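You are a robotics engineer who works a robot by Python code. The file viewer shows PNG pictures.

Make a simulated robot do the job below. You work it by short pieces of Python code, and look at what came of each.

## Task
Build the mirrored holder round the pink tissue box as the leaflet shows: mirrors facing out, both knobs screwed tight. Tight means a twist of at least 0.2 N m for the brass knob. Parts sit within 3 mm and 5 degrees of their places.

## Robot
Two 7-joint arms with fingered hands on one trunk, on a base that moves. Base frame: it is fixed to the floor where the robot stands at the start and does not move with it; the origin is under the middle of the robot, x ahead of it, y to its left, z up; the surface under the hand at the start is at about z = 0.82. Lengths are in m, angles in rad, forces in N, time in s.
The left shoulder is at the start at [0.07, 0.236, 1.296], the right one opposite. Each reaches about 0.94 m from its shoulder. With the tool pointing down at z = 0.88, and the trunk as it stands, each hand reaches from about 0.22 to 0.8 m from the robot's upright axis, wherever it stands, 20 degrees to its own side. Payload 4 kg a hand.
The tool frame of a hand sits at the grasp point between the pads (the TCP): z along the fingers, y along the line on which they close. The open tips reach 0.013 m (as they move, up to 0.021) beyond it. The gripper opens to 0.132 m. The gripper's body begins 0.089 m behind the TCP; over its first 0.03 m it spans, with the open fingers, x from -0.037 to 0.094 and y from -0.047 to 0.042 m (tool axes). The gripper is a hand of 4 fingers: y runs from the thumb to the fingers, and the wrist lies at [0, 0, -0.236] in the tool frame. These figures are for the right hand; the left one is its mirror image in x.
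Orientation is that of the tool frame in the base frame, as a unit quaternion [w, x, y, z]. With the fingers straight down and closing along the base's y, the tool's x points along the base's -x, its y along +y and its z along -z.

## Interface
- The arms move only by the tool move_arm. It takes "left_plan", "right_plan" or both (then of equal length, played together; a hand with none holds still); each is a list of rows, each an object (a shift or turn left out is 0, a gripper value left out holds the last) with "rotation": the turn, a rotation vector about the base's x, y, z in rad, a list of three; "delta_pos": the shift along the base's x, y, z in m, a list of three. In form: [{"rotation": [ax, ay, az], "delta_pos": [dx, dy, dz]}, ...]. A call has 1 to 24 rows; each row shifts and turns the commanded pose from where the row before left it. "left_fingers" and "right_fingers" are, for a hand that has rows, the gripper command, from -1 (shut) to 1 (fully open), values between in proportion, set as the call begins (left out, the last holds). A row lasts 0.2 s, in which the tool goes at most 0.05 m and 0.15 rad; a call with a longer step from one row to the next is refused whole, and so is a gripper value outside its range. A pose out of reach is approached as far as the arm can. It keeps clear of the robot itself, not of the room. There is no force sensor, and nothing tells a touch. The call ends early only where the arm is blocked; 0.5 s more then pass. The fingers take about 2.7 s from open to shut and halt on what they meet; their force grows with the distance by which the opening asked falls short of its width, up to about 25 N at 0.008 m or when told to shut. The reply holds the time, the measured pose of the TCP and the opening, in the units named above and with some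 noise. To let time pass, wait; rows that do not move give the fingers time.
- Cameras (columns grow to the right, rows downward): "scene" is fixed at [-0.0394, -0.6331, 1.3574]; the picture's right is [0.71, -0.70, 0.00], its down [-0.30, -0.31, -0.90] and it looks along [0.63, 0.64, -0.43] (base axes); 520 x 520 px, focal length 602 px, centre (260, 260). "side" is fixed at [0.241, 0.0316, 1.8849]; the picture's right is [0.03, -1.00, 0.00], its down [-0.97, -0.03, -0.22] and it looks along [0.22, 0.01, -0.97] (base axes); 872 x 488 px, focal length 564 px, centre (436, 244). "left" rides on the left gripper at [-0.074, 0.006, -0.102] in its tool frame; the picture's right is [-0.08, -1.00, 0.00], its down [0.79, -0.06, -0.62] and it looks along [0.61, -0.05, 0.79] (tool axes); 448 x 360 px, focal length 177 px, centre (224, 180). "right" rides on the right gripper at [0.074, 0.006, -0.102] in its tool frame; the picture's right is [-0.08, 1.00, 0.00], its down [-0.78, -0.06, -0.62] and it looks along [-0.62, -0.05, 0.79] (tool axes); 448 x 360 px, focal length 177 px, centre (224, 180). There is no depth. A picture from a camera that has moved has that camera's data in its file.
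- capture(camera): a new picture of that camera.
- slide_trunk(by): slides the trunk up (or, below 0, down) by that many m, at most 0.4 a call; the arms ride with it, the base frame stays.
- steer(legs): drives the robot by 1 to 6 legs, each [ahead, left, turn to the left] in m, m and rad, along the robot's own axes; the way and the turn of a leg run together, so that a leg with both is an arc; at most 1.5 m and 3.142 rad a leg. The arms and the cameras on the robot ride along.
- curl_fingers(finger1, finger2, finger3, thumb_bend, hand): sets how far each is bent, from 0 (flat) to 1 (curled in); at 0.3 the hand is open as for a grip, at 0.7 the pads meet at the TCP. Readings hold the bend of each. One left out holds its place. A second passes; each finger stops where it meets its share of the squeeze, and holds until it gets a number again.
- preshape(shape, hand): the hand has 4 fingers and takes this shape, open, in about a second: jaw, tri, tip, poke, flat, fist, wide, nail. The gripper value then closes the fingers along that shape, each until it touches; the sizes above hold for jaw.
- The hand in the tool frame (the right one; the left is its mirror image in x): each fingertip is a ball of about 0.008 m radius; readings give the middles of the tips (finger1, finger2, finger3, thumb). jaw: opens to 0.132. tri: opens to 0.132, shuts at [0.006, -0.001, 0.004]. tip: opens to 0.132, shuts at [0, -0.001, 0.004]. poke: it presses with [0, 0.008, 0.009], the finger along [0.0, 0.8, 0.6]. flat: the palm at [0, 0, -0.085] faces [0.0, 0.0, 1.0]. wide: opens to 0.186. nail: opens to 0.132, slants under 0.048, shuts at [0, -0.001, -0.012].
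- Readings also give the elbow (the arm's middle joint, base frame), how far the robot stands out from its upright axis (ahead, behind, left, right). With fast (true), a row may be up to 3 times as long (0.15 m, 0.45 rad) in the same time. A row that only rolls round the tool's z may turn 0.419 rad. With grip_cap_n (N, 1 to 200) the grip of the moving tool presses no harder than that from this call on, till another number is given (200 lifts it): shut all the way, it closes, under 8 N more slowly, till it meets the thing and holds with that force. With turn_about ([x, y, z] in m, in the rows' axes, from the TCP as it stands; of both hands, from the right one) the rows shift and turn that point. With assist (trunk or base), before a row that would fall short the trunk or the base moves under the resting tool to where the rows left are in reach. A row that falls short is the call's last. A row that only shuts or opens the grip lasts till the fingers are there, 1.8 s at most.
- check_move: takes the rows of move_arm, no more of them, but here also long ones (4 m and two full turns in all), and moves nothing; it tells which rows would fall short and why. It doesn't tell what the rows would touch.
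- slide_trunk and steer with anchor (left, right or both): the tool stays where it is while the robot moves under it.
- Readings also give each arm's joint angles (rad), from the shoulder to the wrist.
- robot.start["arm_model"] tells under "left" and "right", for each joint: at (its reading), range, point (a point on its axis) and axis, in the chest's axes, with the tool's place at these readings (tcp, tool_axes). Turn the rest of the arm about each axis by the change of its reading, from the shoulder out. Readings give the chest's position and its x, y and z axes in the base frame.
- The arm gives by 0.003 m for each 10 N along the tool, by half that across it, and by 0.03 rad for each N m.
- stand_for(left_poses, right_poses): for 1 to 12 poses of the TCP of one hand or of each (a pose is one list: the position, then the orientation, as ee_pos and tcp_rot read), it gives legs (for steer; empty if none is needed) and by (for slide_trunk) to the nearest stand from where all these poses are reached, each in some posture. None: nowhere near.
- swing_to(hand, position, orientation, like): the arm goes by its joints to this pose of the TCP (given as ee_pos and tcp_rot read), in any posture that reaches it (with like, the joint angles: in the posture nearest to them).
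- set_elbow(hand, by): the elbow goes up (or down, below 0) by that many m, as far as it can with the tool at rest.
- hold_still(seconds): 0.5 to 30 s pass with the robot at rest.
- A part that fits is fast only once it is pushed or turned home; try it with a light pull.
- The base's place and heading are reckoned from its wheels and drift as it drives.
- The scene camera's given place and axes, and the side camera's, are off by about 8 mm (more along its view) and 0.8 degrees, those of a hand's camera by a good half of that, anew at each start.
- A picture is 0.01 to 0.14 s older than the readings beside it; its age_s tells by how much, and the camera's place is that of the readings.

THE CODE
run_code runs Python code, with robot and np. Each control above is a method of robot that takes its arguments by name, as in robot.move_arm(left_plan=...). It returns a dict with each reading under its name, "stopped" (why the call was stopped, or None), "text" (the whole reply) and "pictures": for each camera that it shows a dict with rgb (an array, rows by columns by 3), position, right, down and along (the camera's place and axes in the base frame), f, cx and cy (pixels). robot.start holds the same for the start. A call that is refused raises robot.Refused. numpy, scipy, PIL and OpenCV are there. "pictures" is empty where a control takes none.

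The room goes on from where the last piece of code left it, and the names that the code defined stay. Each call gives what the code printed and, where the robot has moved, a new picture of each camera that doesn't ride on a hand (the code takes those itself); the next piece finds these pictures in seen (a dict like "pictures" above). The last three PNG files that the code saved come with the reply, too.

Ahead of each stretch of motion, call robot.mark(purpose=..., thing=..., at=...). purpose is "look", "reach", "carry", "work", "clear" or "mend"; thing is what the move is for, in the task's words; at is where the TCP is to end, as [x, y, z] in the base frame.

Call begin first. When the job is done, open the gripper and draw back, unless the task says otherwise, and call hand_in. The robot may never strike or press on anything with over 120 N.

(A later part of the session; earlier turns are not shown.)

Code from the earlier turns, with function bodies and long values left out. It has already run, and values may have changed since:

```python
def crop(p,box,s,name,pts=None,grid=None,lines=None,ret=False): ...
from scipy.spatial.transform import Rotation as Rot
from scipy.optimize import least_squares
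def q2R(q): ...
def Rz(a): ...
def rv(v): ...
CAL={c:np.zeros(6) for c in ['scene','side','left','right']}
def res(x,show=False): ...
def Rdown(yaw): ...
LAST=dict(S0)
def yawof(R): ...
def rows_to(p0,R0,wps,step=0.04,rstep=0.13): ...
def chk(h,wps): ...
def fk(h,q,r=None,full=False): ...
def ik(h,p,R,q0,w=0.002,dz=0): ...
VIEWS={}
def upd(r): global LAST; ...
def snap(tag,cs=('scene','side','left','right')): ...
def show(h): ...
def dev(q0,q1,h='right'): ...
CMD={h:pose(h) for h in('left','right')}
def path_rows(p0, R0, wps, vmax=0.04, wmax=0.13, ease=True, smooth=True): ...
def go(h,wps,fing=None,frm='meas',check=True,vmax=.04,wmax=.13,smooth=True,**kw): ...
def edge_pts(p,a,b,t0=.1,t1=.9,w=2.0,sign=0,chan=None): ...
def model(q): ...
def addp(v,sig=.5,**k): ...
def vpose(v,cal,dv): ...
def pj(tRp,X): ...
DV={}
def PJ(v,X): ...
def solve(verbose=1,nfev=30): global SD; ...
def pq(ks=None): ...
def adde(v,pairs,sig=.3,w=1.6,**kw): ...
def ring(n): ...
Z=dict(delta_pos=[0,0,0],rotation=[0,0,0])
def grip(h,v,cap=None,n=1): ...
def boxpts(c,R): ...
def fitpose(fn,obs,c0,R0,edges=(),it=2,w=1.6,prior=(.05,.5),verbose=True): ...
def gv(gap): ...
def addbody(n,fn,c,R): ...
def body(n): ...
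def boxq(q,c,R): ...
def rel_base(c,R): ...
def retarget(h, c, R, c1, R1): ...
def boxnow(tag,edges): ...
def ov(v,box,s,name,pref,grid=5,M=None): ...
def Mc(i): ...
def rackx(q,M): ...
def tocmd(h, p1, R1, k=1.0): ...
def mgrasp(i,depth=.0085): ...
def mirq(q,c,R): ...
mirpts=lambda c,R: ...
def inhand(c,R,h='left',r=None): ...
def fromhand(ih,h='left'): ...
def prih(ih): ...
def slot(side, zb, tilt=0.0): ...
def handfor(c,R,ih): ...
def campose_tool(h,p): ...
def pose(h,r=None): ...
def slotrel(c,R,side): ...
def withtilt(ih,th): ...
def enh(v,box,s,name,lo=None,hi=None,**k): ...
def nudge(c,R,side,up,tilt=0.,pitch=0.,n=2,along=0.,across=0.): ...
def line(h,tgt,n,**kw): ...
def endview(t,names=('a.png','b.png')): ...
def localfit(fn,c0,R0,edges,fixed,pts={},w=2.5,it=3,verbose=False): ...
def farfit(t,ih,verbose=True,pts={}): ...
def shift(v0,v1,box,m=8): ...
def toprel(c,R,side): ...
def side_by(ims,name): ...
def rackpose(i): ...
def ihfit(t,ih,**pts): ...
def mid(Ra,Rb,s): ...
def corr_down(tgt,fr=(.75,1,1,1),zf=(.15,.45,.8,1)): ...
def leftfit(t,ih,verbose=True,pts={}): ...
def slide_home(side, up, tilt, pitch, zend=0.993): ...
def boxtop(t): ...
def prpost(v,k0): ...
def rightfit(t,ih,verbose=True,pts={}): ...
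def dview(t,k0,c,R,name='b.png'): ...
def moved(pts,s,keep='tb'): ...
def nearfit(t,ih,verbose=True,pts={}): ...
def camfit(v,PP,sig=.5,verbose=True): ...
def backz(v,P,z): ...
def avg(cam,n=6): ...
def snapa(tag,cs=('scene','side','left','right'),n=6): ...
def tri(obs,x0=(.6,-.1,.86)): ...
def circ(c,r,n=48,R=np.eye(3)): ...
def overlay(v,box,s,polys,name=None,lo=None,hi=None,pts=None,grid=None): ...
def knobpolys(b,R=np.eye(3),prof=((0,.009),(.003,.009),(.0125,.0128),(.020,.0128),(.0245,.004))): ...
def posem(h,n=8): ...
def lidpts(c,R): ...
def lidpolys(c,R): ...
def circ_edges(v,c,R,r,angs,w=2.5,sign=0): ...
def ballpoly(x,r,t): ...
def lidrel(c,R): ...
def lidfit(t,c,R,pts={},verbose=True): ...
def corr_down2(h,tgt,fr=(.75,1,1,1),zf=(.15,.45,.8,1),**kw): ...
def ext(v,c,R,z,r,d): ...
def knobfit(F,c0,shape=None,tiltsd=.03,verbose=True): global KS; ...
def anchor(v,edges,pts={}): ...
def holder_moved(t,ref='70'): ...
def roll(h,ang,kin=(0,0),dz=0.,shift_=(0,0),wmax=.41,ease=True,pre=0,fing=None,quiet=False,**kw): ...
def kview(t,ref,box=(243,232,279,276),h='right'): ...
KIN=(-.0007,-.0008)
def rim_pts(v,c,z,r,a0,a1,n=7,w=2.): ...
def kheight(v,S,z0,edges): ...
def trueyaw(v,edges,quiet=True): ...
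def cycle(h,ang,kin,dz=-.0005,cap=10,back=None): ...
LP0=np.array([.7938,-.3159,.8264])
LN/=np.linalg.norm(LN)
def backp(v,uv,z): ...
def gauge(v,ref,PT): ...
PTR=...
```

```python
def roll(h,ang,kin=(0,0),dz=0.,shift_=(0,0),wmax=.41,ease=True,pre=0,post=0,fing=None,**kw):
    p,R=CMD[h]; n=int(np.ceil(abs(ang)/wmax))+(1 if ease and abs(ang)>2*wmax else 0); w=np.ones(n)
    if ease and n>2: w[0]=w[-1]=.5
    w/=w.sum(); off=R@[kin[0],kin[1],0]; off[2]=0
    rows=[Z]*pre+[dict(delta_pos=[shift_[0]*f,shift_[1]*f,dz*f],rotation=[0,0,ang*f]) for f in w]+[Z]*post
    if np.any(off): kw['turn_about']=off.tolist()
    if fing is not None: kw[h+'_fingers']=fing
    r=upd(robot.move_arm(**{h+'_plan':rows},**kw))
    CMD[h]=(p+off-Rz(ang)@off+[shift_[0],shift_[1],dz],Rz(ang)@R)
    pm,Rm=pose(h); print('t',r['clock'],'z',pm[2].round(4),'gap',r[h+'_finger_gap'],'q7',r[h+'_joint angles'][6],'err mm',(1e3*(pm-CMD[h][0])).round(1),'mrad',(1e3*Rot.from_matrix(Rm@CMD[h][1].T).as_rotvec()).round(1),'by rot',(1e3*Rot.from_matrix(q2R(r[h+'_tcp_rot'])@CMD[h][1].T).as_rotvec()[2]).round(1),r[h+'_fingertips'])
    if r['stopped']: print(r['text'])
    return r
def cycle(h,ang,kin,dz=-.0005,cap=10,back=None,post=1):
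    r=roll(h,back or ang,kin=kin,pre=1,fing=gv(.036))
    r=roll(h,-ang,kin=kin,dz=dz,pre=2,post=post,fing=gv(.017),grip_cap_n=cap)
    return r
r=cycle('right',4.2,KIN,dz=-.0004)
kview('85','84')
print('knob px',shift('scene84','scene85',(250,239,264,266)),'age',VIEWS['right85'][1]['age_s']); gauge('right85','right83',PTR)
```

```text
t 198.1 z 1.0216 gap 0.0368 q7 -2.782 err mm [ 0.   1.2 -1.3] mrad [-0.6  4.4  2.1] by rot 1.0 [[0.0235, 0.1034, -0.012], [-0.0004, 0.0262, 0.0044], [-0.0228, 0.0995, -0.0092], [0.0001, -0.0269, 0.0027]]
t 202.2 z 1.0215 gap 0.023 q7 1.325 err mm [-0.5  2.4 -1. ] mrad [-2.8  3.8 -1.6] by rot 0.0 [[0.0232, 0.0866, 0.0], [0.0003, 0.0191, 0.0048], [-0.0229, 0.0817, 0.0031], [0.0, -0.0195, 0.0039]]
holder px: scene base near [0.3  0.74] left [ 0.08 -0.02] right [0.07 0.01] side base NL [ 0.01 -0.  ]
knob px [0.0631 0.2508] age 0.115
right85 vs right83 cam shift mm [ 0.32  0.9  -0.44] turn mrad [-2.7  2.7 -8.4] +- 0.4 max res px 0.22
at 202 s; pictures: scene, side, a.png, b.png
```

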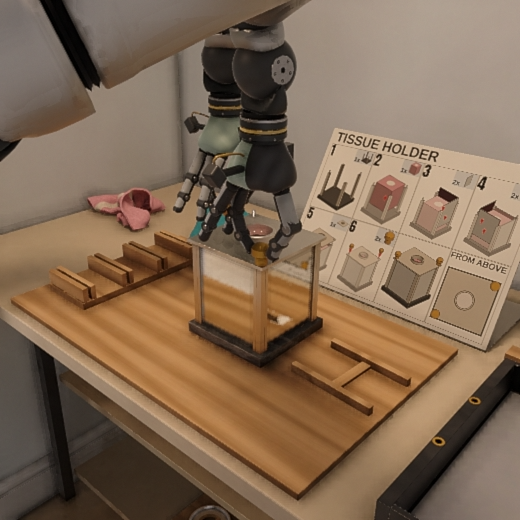

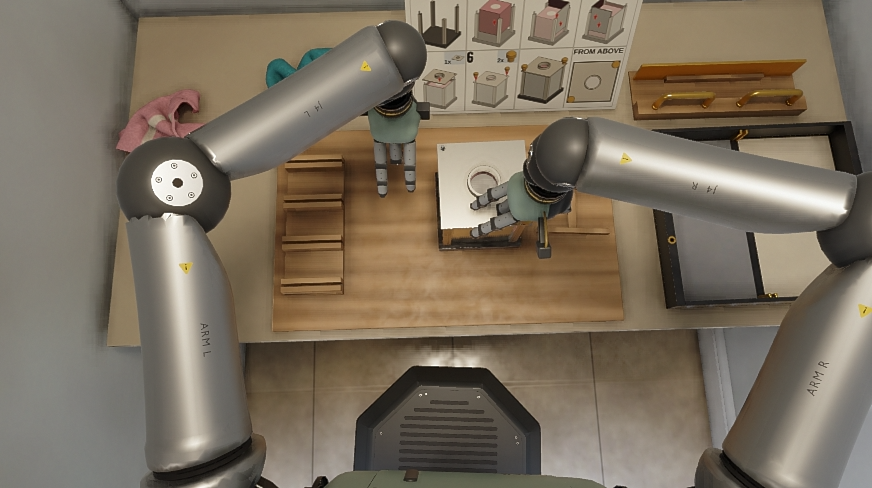

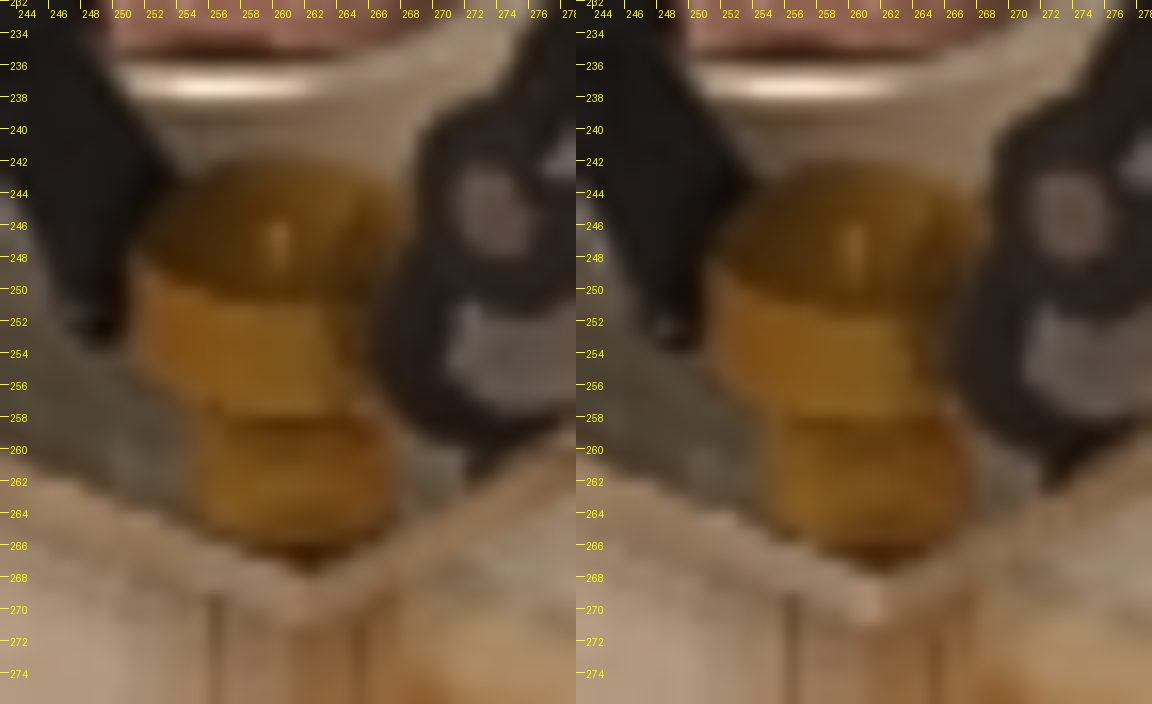

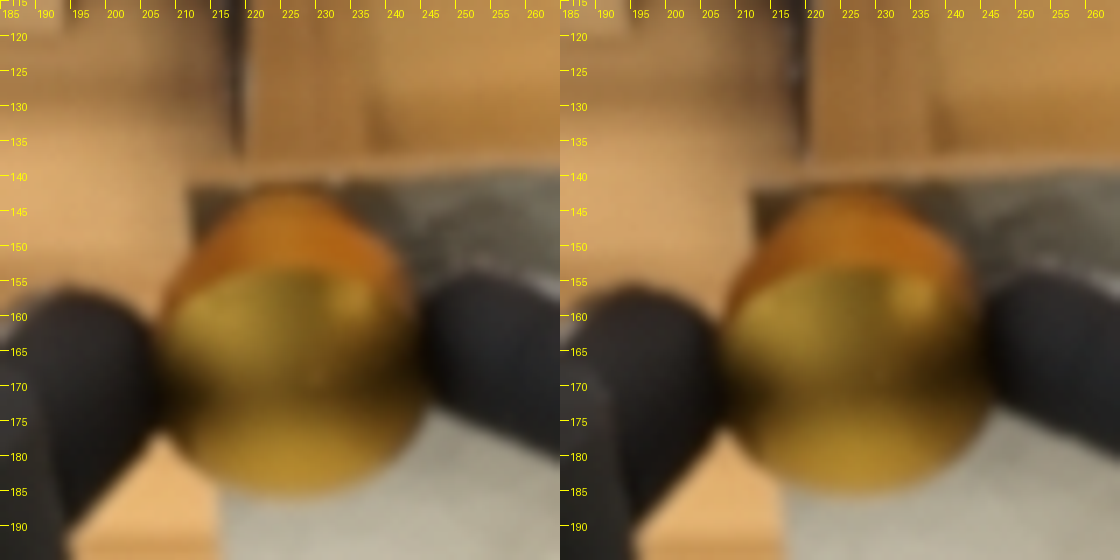

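```python
r=grip('right',gv(.036))
snapa('86',('scene','right'))
gauge('right86','right85',PTR); gauge('right86','right83',PTR)
print(VIEWS['right86'][1]['age_s'],1e3*Rot.from_matrix(pose('right')[1]@CMD['right'][1].T).as_rotvec())
side_by([crop(VIEWS['scene85'][1],(243,232,279,276),16,None,grid=2,ret=True),crop(VIEWS['scene86'][1],(243,232,279,276),16,None,grid=2,ret=True)],'a.png')
```

```text
right [ 0.4977 -0.1012  1.021 ] yaw 0.1029 z [-0.0047  0.0025 -1.    ] gap 0.0355 q [1.986, 0.419, -1.993, 1.873, -1.223, 0.288, 1.321] t 203.6 stopped None
[0.02, 0.59, 0.07, 0.59] [[0.0227, 0.1008, -0.0111], [-0.0001, 0.0255, 0.0051], [-0.0233, 0.0961, -0.0071], [0.0006, -0.0263, 0.0042]]
right86 vs right85 cam shift mm [-0.22 -0.14  0.27] turn mrad [ 1.   0.  -1.1] +- 0.4 max res px 0.11
right86 vs right83 cam shift mm [ 0.1   0.69 -0.17] turn mrad [-1.4  2.7 -9.5] +- 0.5 max res px 0.24
0.13 [-1.6988  4.3429  2.8857]
at 204 s; pictures: scene, side, a.png
```

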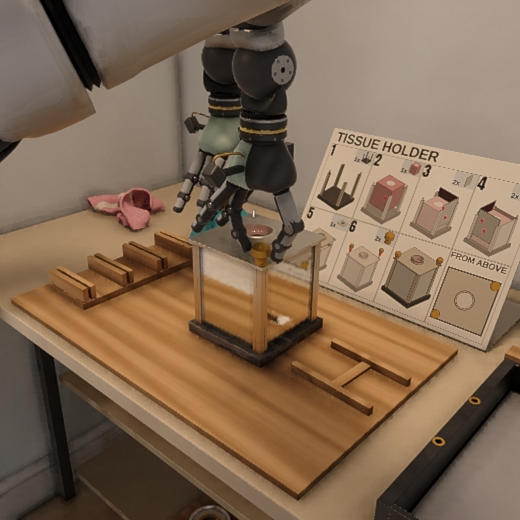

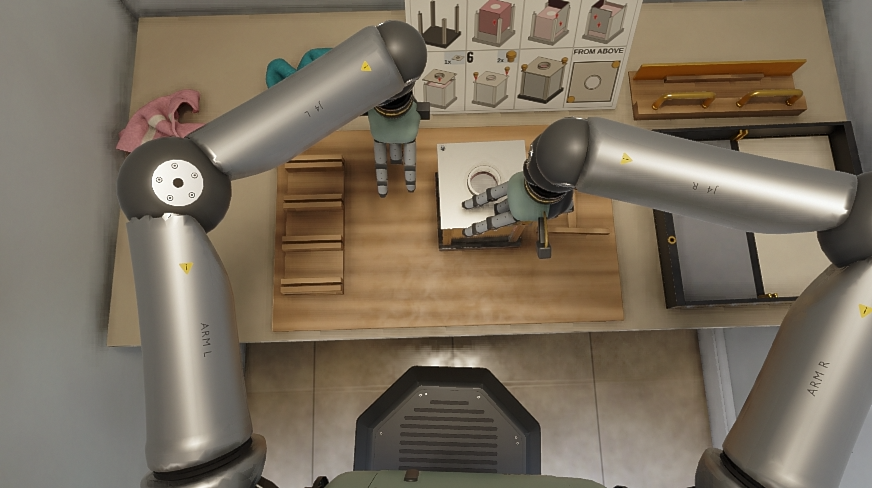

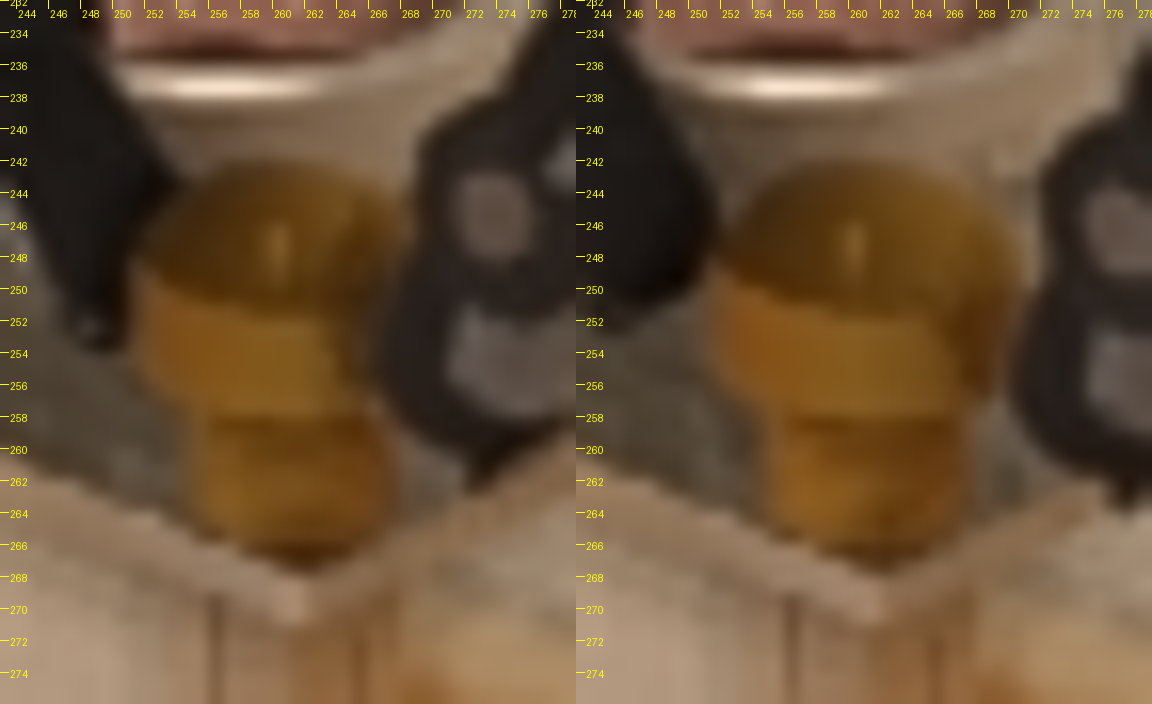

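```python
r=roll('right',4.2,kin=KIN)
snapa('87',('scene','right'))
r=roll('right',-4.2,kin=KIN,dz=-.0003,pre=2,post=1,fing=gv(.017),grip_cap_n=10)
kview('88','85')
print('knob px',shift('scene85','scene88',(250,239,264,266)),'age',VIEWS['right88'][1]['age_s']); gauge('right88','right86',PTR)
```

```text
t 206.4 z 1.0204 gap 0.0357 q7 -2.768 err mm [ 0.9  1.4 -2.1] mrad [-1.2  7.1  2.9] by rot 1.0 [[0.0227, 0.1008, -0.0111], [-0.0001, 0.0255, 0.0051], [-0.0234, 0.1022, -0.0118], [-0.0005, -0.0282, 0.0038]]
t 210.3 z 1.0224 gap 0.0227 q7 1.312 err mm [-0.4  2.9  0.2] mrad [-4.   6.9 -2.9] by rot -2.0 [[0.0233, 0.0781, 0.0023], [-0.0005, 0.0196, 0.0051], [-0.0227, 0.077, 0.0027], [-0.0001, -0.0212, 0.003]]
holder px: scene base near [0.29 0.73] left [ 0.06 -0.06] right [0.08 0.01] side base NL [-0.05 -0.03]
knob px [-0.0425  0.0463] age 0.122
right88 vs right86 cam shift mm [0.01 0.39 0.3 ] turn mrad [-0.3  1.1  0.3] +- 0.4 max res px 0.18
at 210 s; pictures: scene, side, a.png, b.png
```

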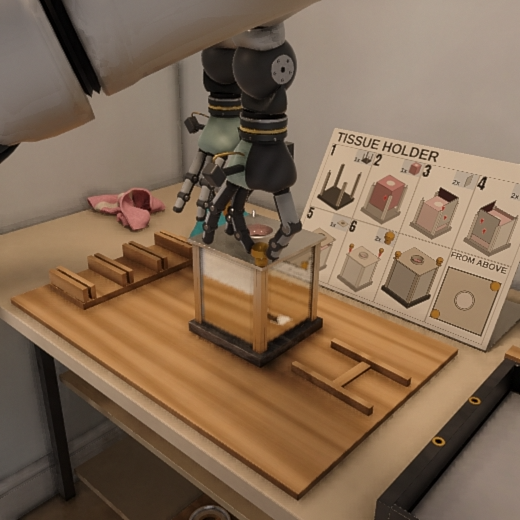

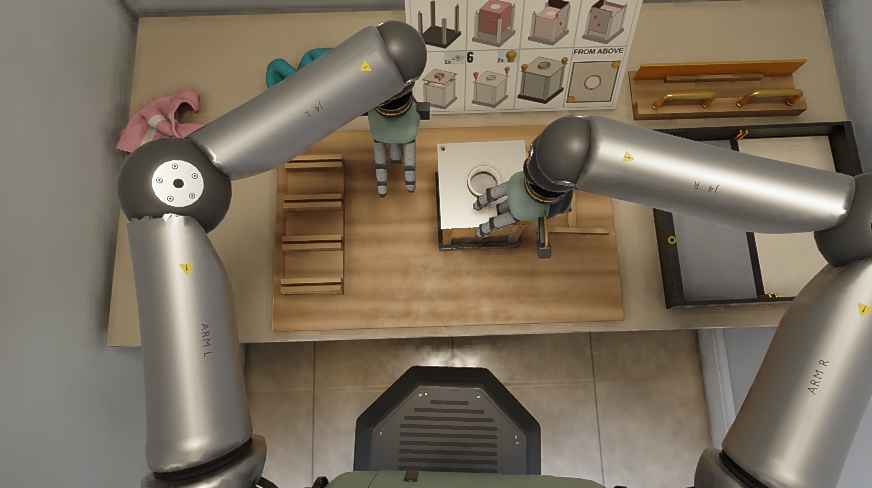

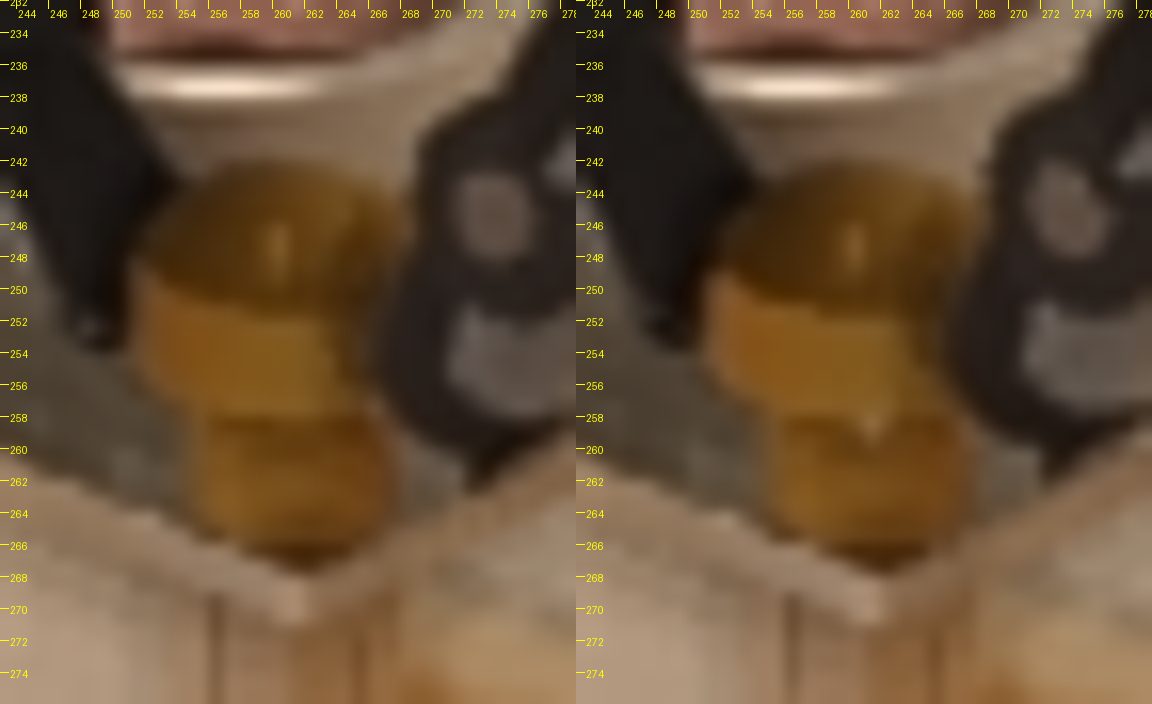

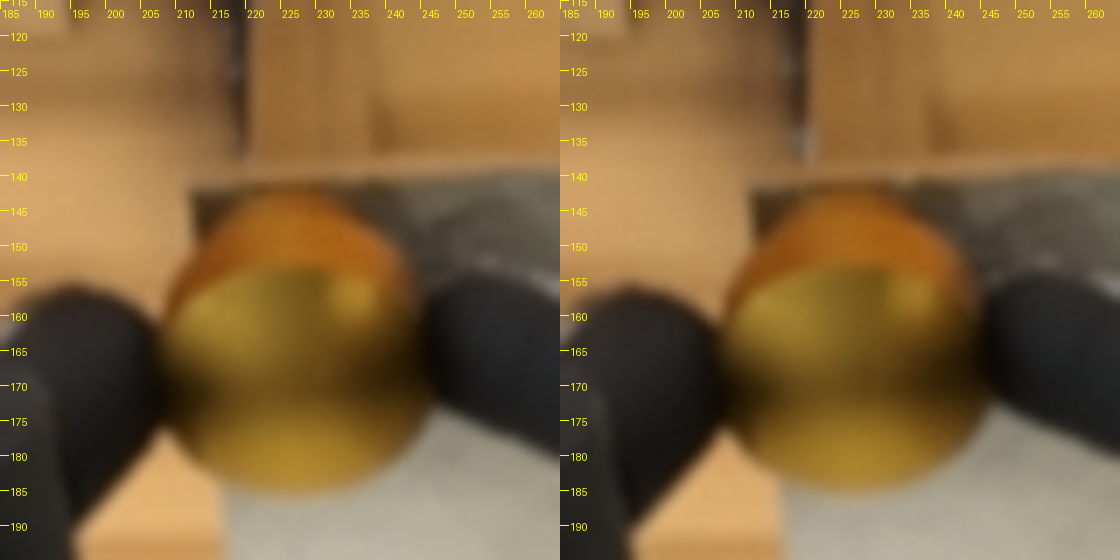

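```python
def tighten(h,steps,kin,cap,pre=3):
    p,R=CMD[h]; off=R@[kin[0],kin[1],0]; off[2]=0; ang=-sum(steps)
    rows=[Z]*pre+[dict(delta_pos=[0,0,0],rotation=[0,0,-s]) for s in steps]
    r=upd(robot.move_arm(**{h+'_plan':rows,h+'_fingers':-1},turn_about=off.tolist(),grip_cap_n=cap))
    CMD[h]=(p+off-Rz(ang)@off,Rz(ang)@R)
    pm,Rm=pose(h); print('t',r['clock'],'gap',r[h+'_finger_gap'],'q',r[h+'_joint angles'],'err mm',(1e3*(pm-CMD[h][0])).round(1),'mrad',(1e3*Rot.from_matrix(Rm@CMD[h][1].T).as_rotvec()).round(1),r[h+'_fingertips'],r['stopped'])
    return r
ST=[.12,.25,.3,.3,.22,.13,.07,.035,.015,.01]
r=roll('right',sum(ST),kin=KIN,pre=1,fing=gv(.036))
r=tighten('right',ST,KIN,22)
kview('89','88')
print('knob px',shift('scene88','scene89',(250,239,264,266)),'age',VIEWS['right89'][1]['age_s']); gauge('right89','right86',PTR)
```

```text
t 212.8 z 1.0229 gap 0.0362 q7 -0.093 err mm [-0.8  1.1  0.7] mrad [-5.1 -3.1  1.2] by rot 1.0 [[0.0234, 0.1024, -0.012], [0.0, 0.0261, 0.0052], [-0.0226, 0.1031, -0.0115], [-0.0004, -0.0278, 0.0033]]
t 216.7 gap 0.0021 q [1.957, 0.436, -1.95, 1.874, -1.269, 0.271, 1.319] err mm [-4.5 -2.3 -1.9] mrad [-6.2  3.  -9.2] [[0.0224, 0.1026, -0.0112], [-0.0003, 0.0079, 0.0046], [-0.0235, 0.1017, -0.0121], [0.0002, -0.0159, 0.0059]] None
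holder px: scene base near [11.5  0.3] left [5.95 2.37] right [ 4.28 -3.43] side base NL [ 6.39 -0.93]
knob px [2.708  3.4049] age 0.116
right89 vs right86 cam shift mm [-6.45 -1.47 -4.3 ] turn mrad [-10.9 -11.9  -8.9] +- 1.7 max res px 11.43
at 217 s; pictures: scene, side, a.png, b.png
```

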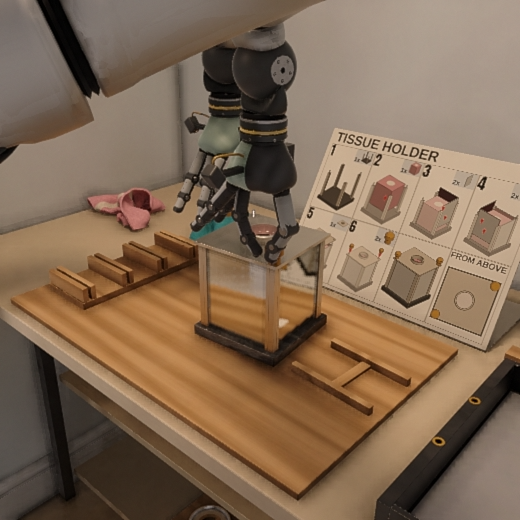

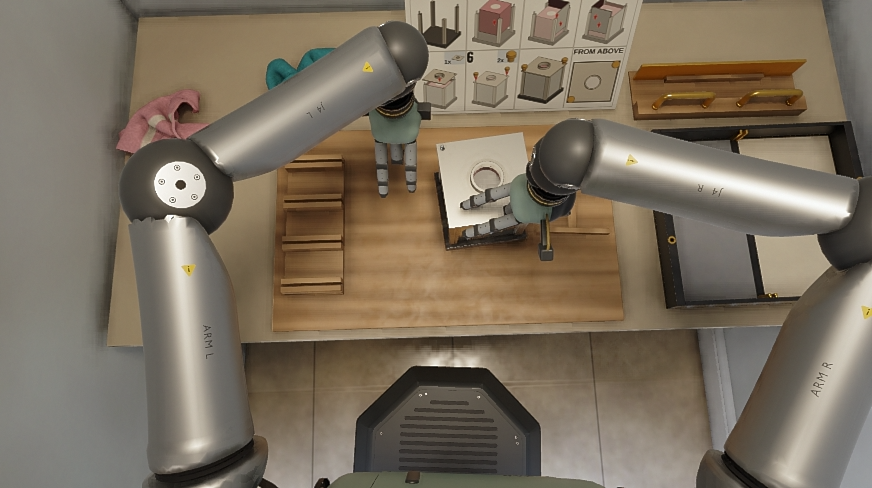

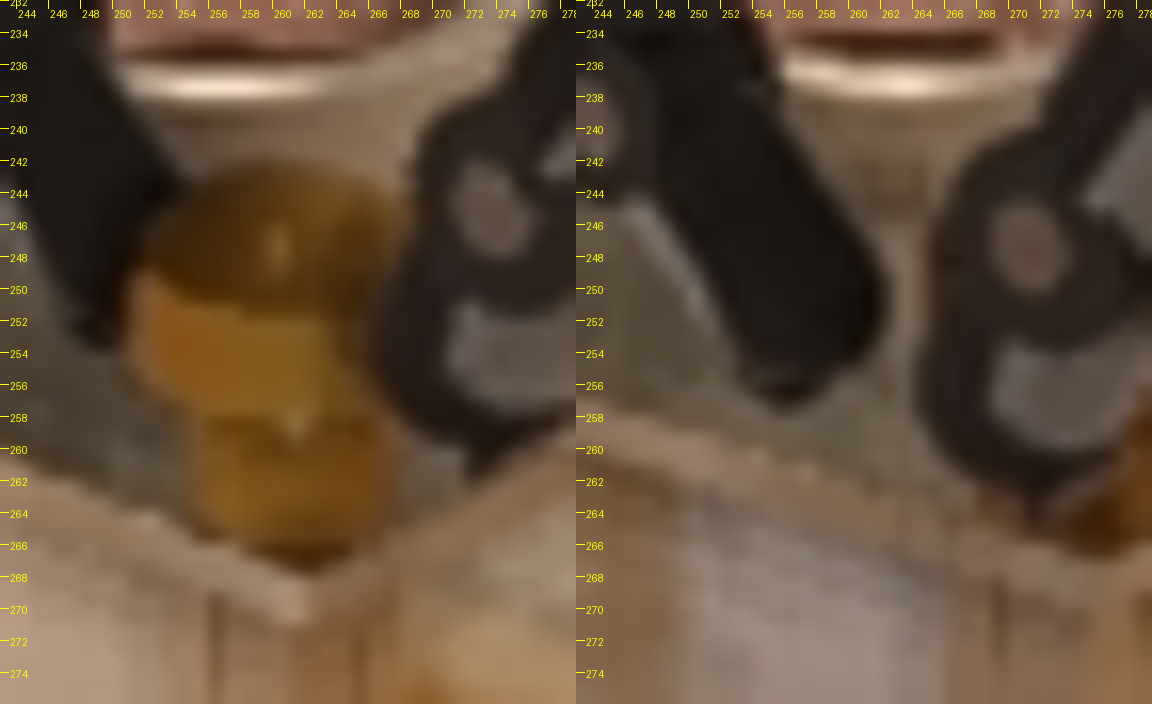

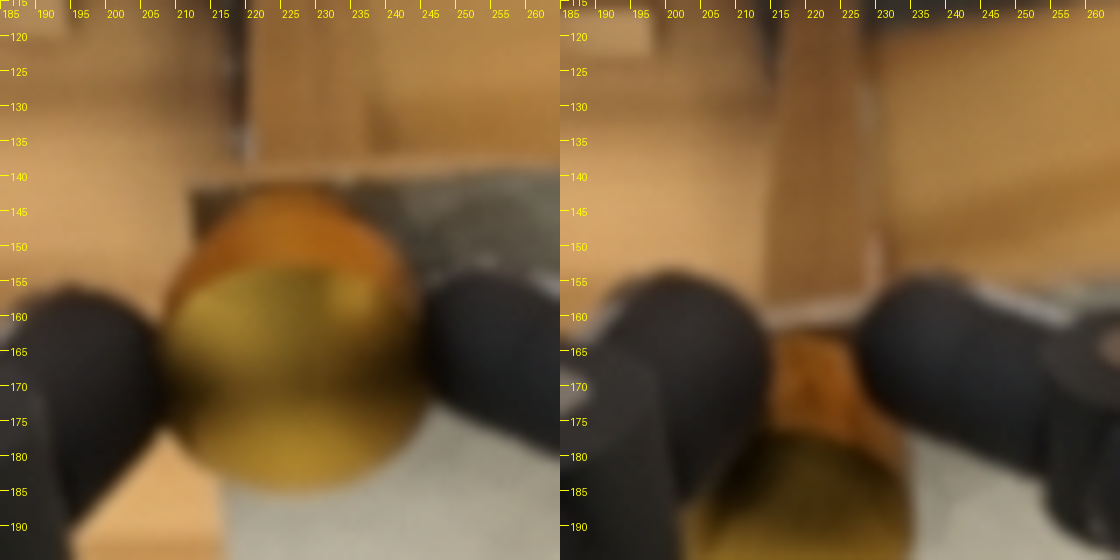

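```python
snapa('89',('left',))
crop(VIEWS['scene89'][1],(170,190,350,385),6,'a.png',grid=10)
crop(VIEWS['side89'][1],(420,120,560,260),7,'b.png',grid=10)
side_by([crop(VIEWS['right89'][1],(100,60,400,330),2.5,None,grid=20,ret=True),crop(VIEWS['left89'][1],(120,130,280,320),3.5,None,grid=20,ret=True)],'c.png')
print(LAST['text'])
```

```text
clock: 216.7
left_ee_pos: [0.6256, 0.1108, 1.0027]
left_tcp_rot: [-0.001, 0.708, -0.706, -0.001]
left_finger_gap: 0.0228
left_shape: tip
left_bend: [0.15, 0.64, 0.27, 0.63]
left_fingertips: [[-0.023, 0.0887, -0.0009], [0.0, 0.0177, 0.0045], [0.0235, 0.0772, 0.0044], [-0.0003, -0.0216, 0.0034]]
left_joint angles: [1.864, 0.241, -2.058, 1.269, -1.257, 0.389, -0.548]
left_elbow: [0.4035, 0.2892, 1.3813]
right_ee_pos: [0.495, -0.1058, 1.0207]
right_tcp_rot: [-0.003, -0.047, 0.999, 0.0]
right_finger_gap: 0.0021
right_shape: tip
right_bend: [0.01, 0.7, 0.02, 0.68]
right_fingertips: [[0.0224, 0.1026, -0.0112], [-0.0003, 0.0079, 0.0046], [-0.0235, 0.1017, -0.0121], [0.0002, -0.0159, 0.0059]]
right_joint angles: [1.957, 0.436, -1.95, 1.874, -1.269, 0.271, 1.319]
right_elbow: [0.3787, -0.357, 1.4079]
right joints allow a turn about the tool's z of: [1.745, -4.538]
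trunk travel left (down, up): [-0.775, 0.165]
robot x, y, heading: [-0.0011, -0.0025, 0.004]
stands out: [0.689, 0.288, 0.373, 0.43]
chest position: [0.0046, -0.002, 1.2967]
chest axes: [[1.0, -0.0001, -0.003], [0.0001, 1.0, 0.0014], [0.003, -0.0014, 1.0]]
at 217 s; pictures: a.png, b.png, c.png
```

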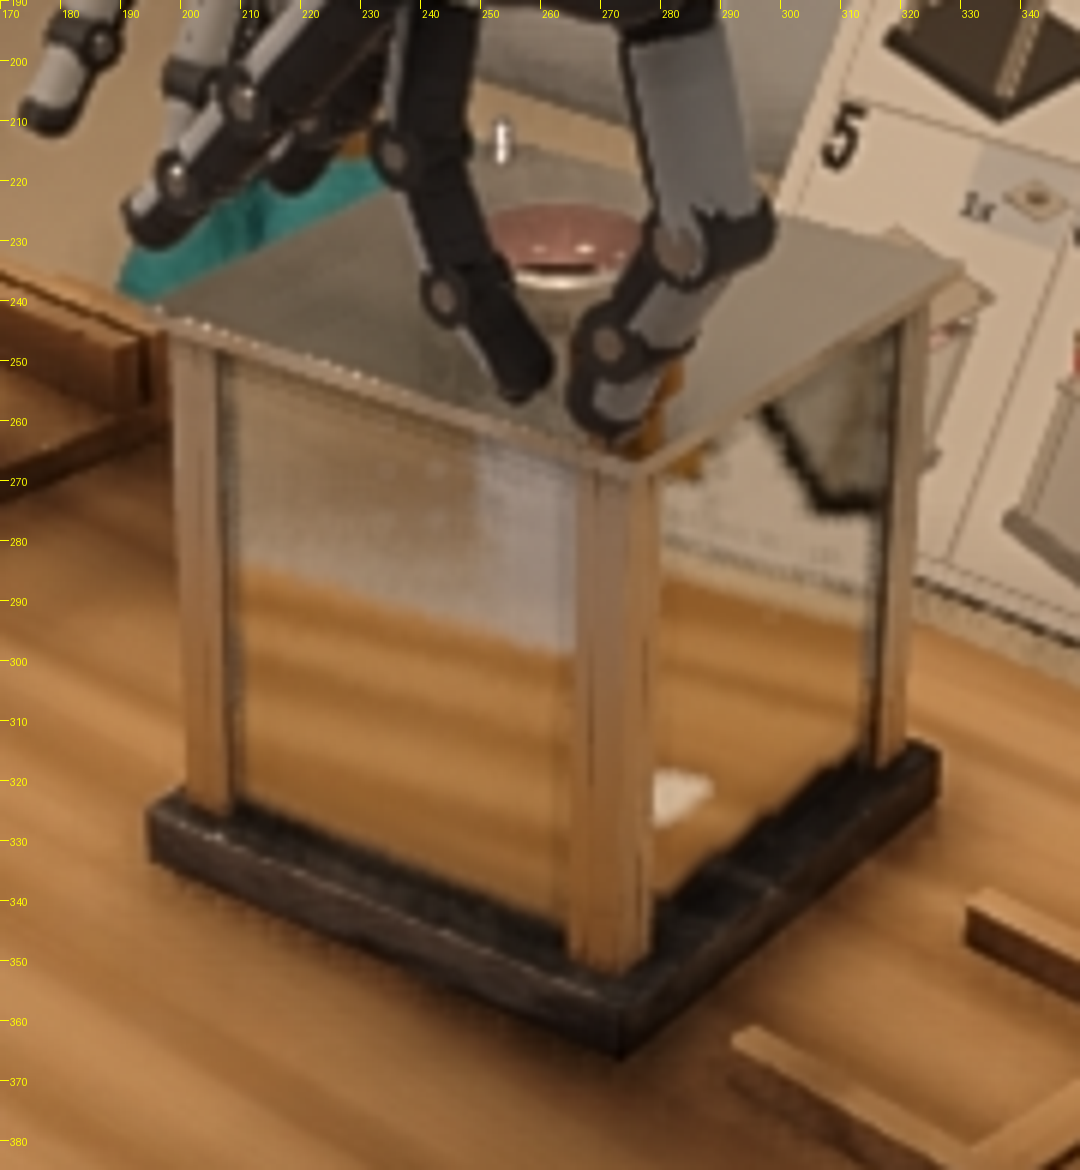

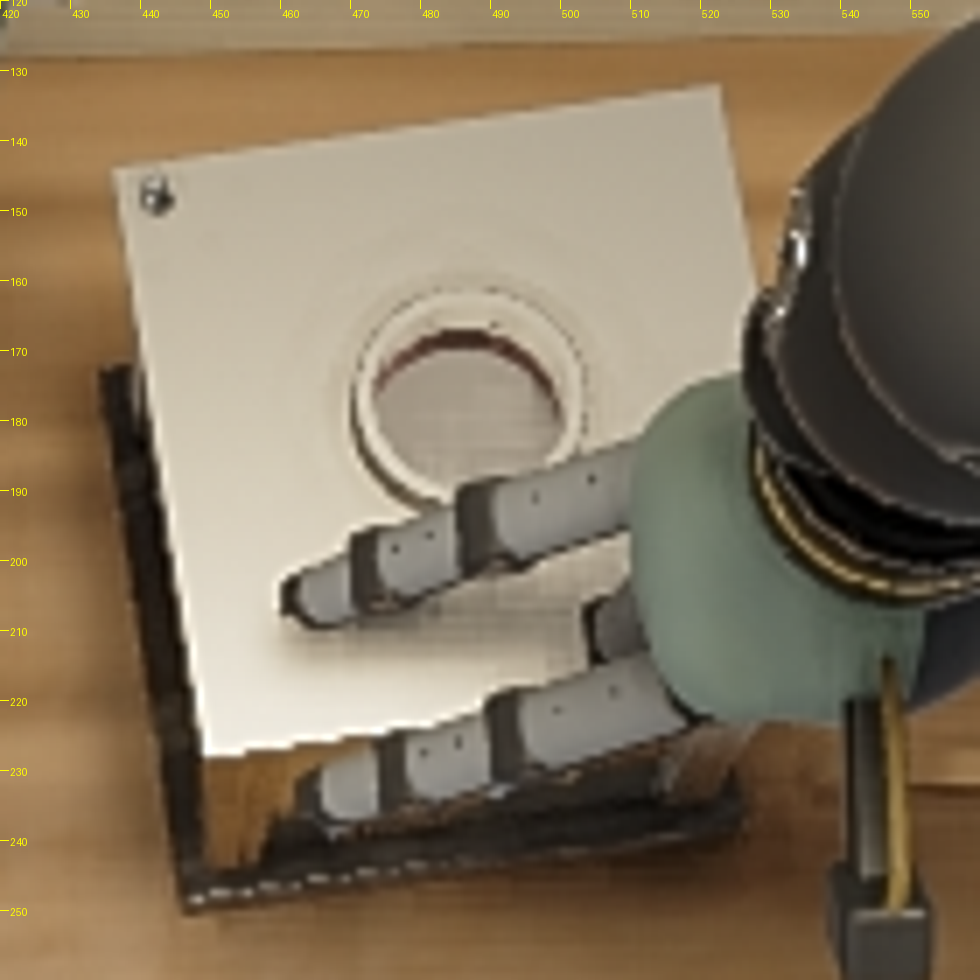

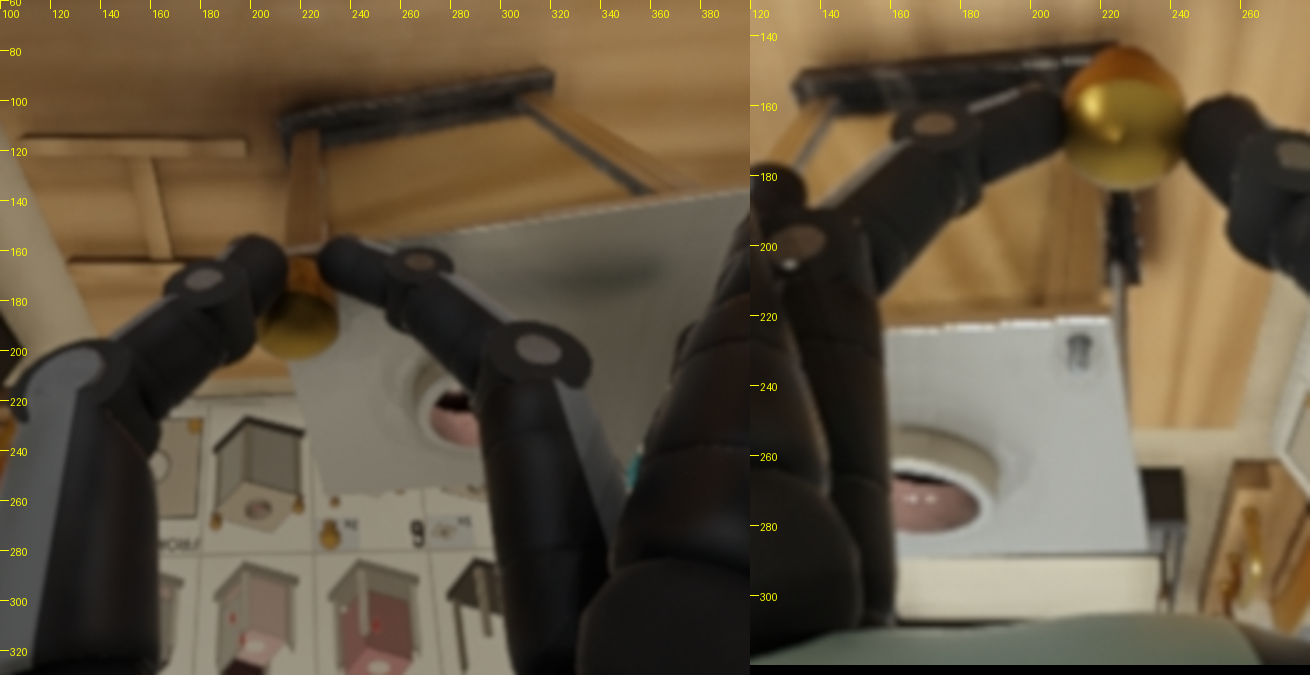

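```python
robot.mark(purpose='mend',thing='right brass knob',at=[.512,-.113,1.022])
r=grip('right',gv(.046),10)
snapa('90')
print(pose('right')[0]-CMD['right'][0]); holder_moved('90','89')
c0=np.array([.5655,-.0385,.9985]); R0=Rz(.175)
cL2,RL2=localfit(lidpts,c0,R0,{'scene90':['LtNL LtNR .1 .7','LtNR LtFR .2 .9','LtFR LtFL .05 .3','LtNL LtFL .2 .4'],'side90':['LtNL LtFL .1 .9','LtNL LtNR .02 .3','LtNR LtFR .7 .95','LtFL LtFR .1 .9']},{},pts={'side90':{'LtFL':(436.2,144,1),'LtFR':(522.8,132,1),'LtNL':(449.2,228.2,1)}},verbose=True); print(cL2,Rot.from_matrix(RL2).as_rotvec())
overlay('side90',(420,120,560,260),7,lidpolys(cL2,RL2),'a.png',grid=10)
overlay('scene90',(170,190,350,290),7,lidpolys(cL2,RL2)[2:],'b.png',grid=10)
overlay('right90',(120,100,330,290),5,lidpolys(cL2,RL2),'c.png',grid=10)
```

```text
right [ 0.4992 -0.1024  1.0215] yaw 0.102 z [-0.0008  0.0038 -1.    ] gap 0.0471 q [1.957, 0.433, -1.948, 1.871, -1.264, 0.267, 1.312] t 218.2 stopped None
[0.02, 0.56, 0.02, 0.55] [[0.0235, 0.1011, -0.0115], [-0.0004, 0.031, 0.0053], [-0.0235, 0.1017, -0.0121], [-0.0005, -0.0341, 0.0033]]
[ 0.0007  0.0008 -0.0007]
holder px: scene base near [ 0.08 -0.04] left [-0.   -0.02] right [ 0.01 -0.02] side base NL [ 0.03 -0.  ]
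side90 {'LtFL': [-0.3, -0.2], 'LtFR': [-0.5, 0.0], 'LtNL': [0.9, -0.2]}
   scene90 LtNL LtNR [ 0.  -0.3 -0.4 -0.2 -0.6]
   scene90 LtNR LtFR [0.6 0.4 0.5 0.4]
   scene90 LtFR LtFL [1.]
   scene90 LtNL LtFL [0.  0.1]
   side90 LtNL LtFL [-0.9 -0.8 -0.7 -0.4 -0.2  0. ]
   side90 LtNL LtNR [ 0.2 -0. ]
   side90 LtNR LtFR [-0.  0.]
   side90 LtFL LtFR [0.2 0.2 0.1 0.2 0.1 0.1]
[ 0.5671 -0.0382  0.9976] [0.0244 0.0084 0.1839]
at 218 s; pictures: scene, side, a.png, b.png, c.png
```

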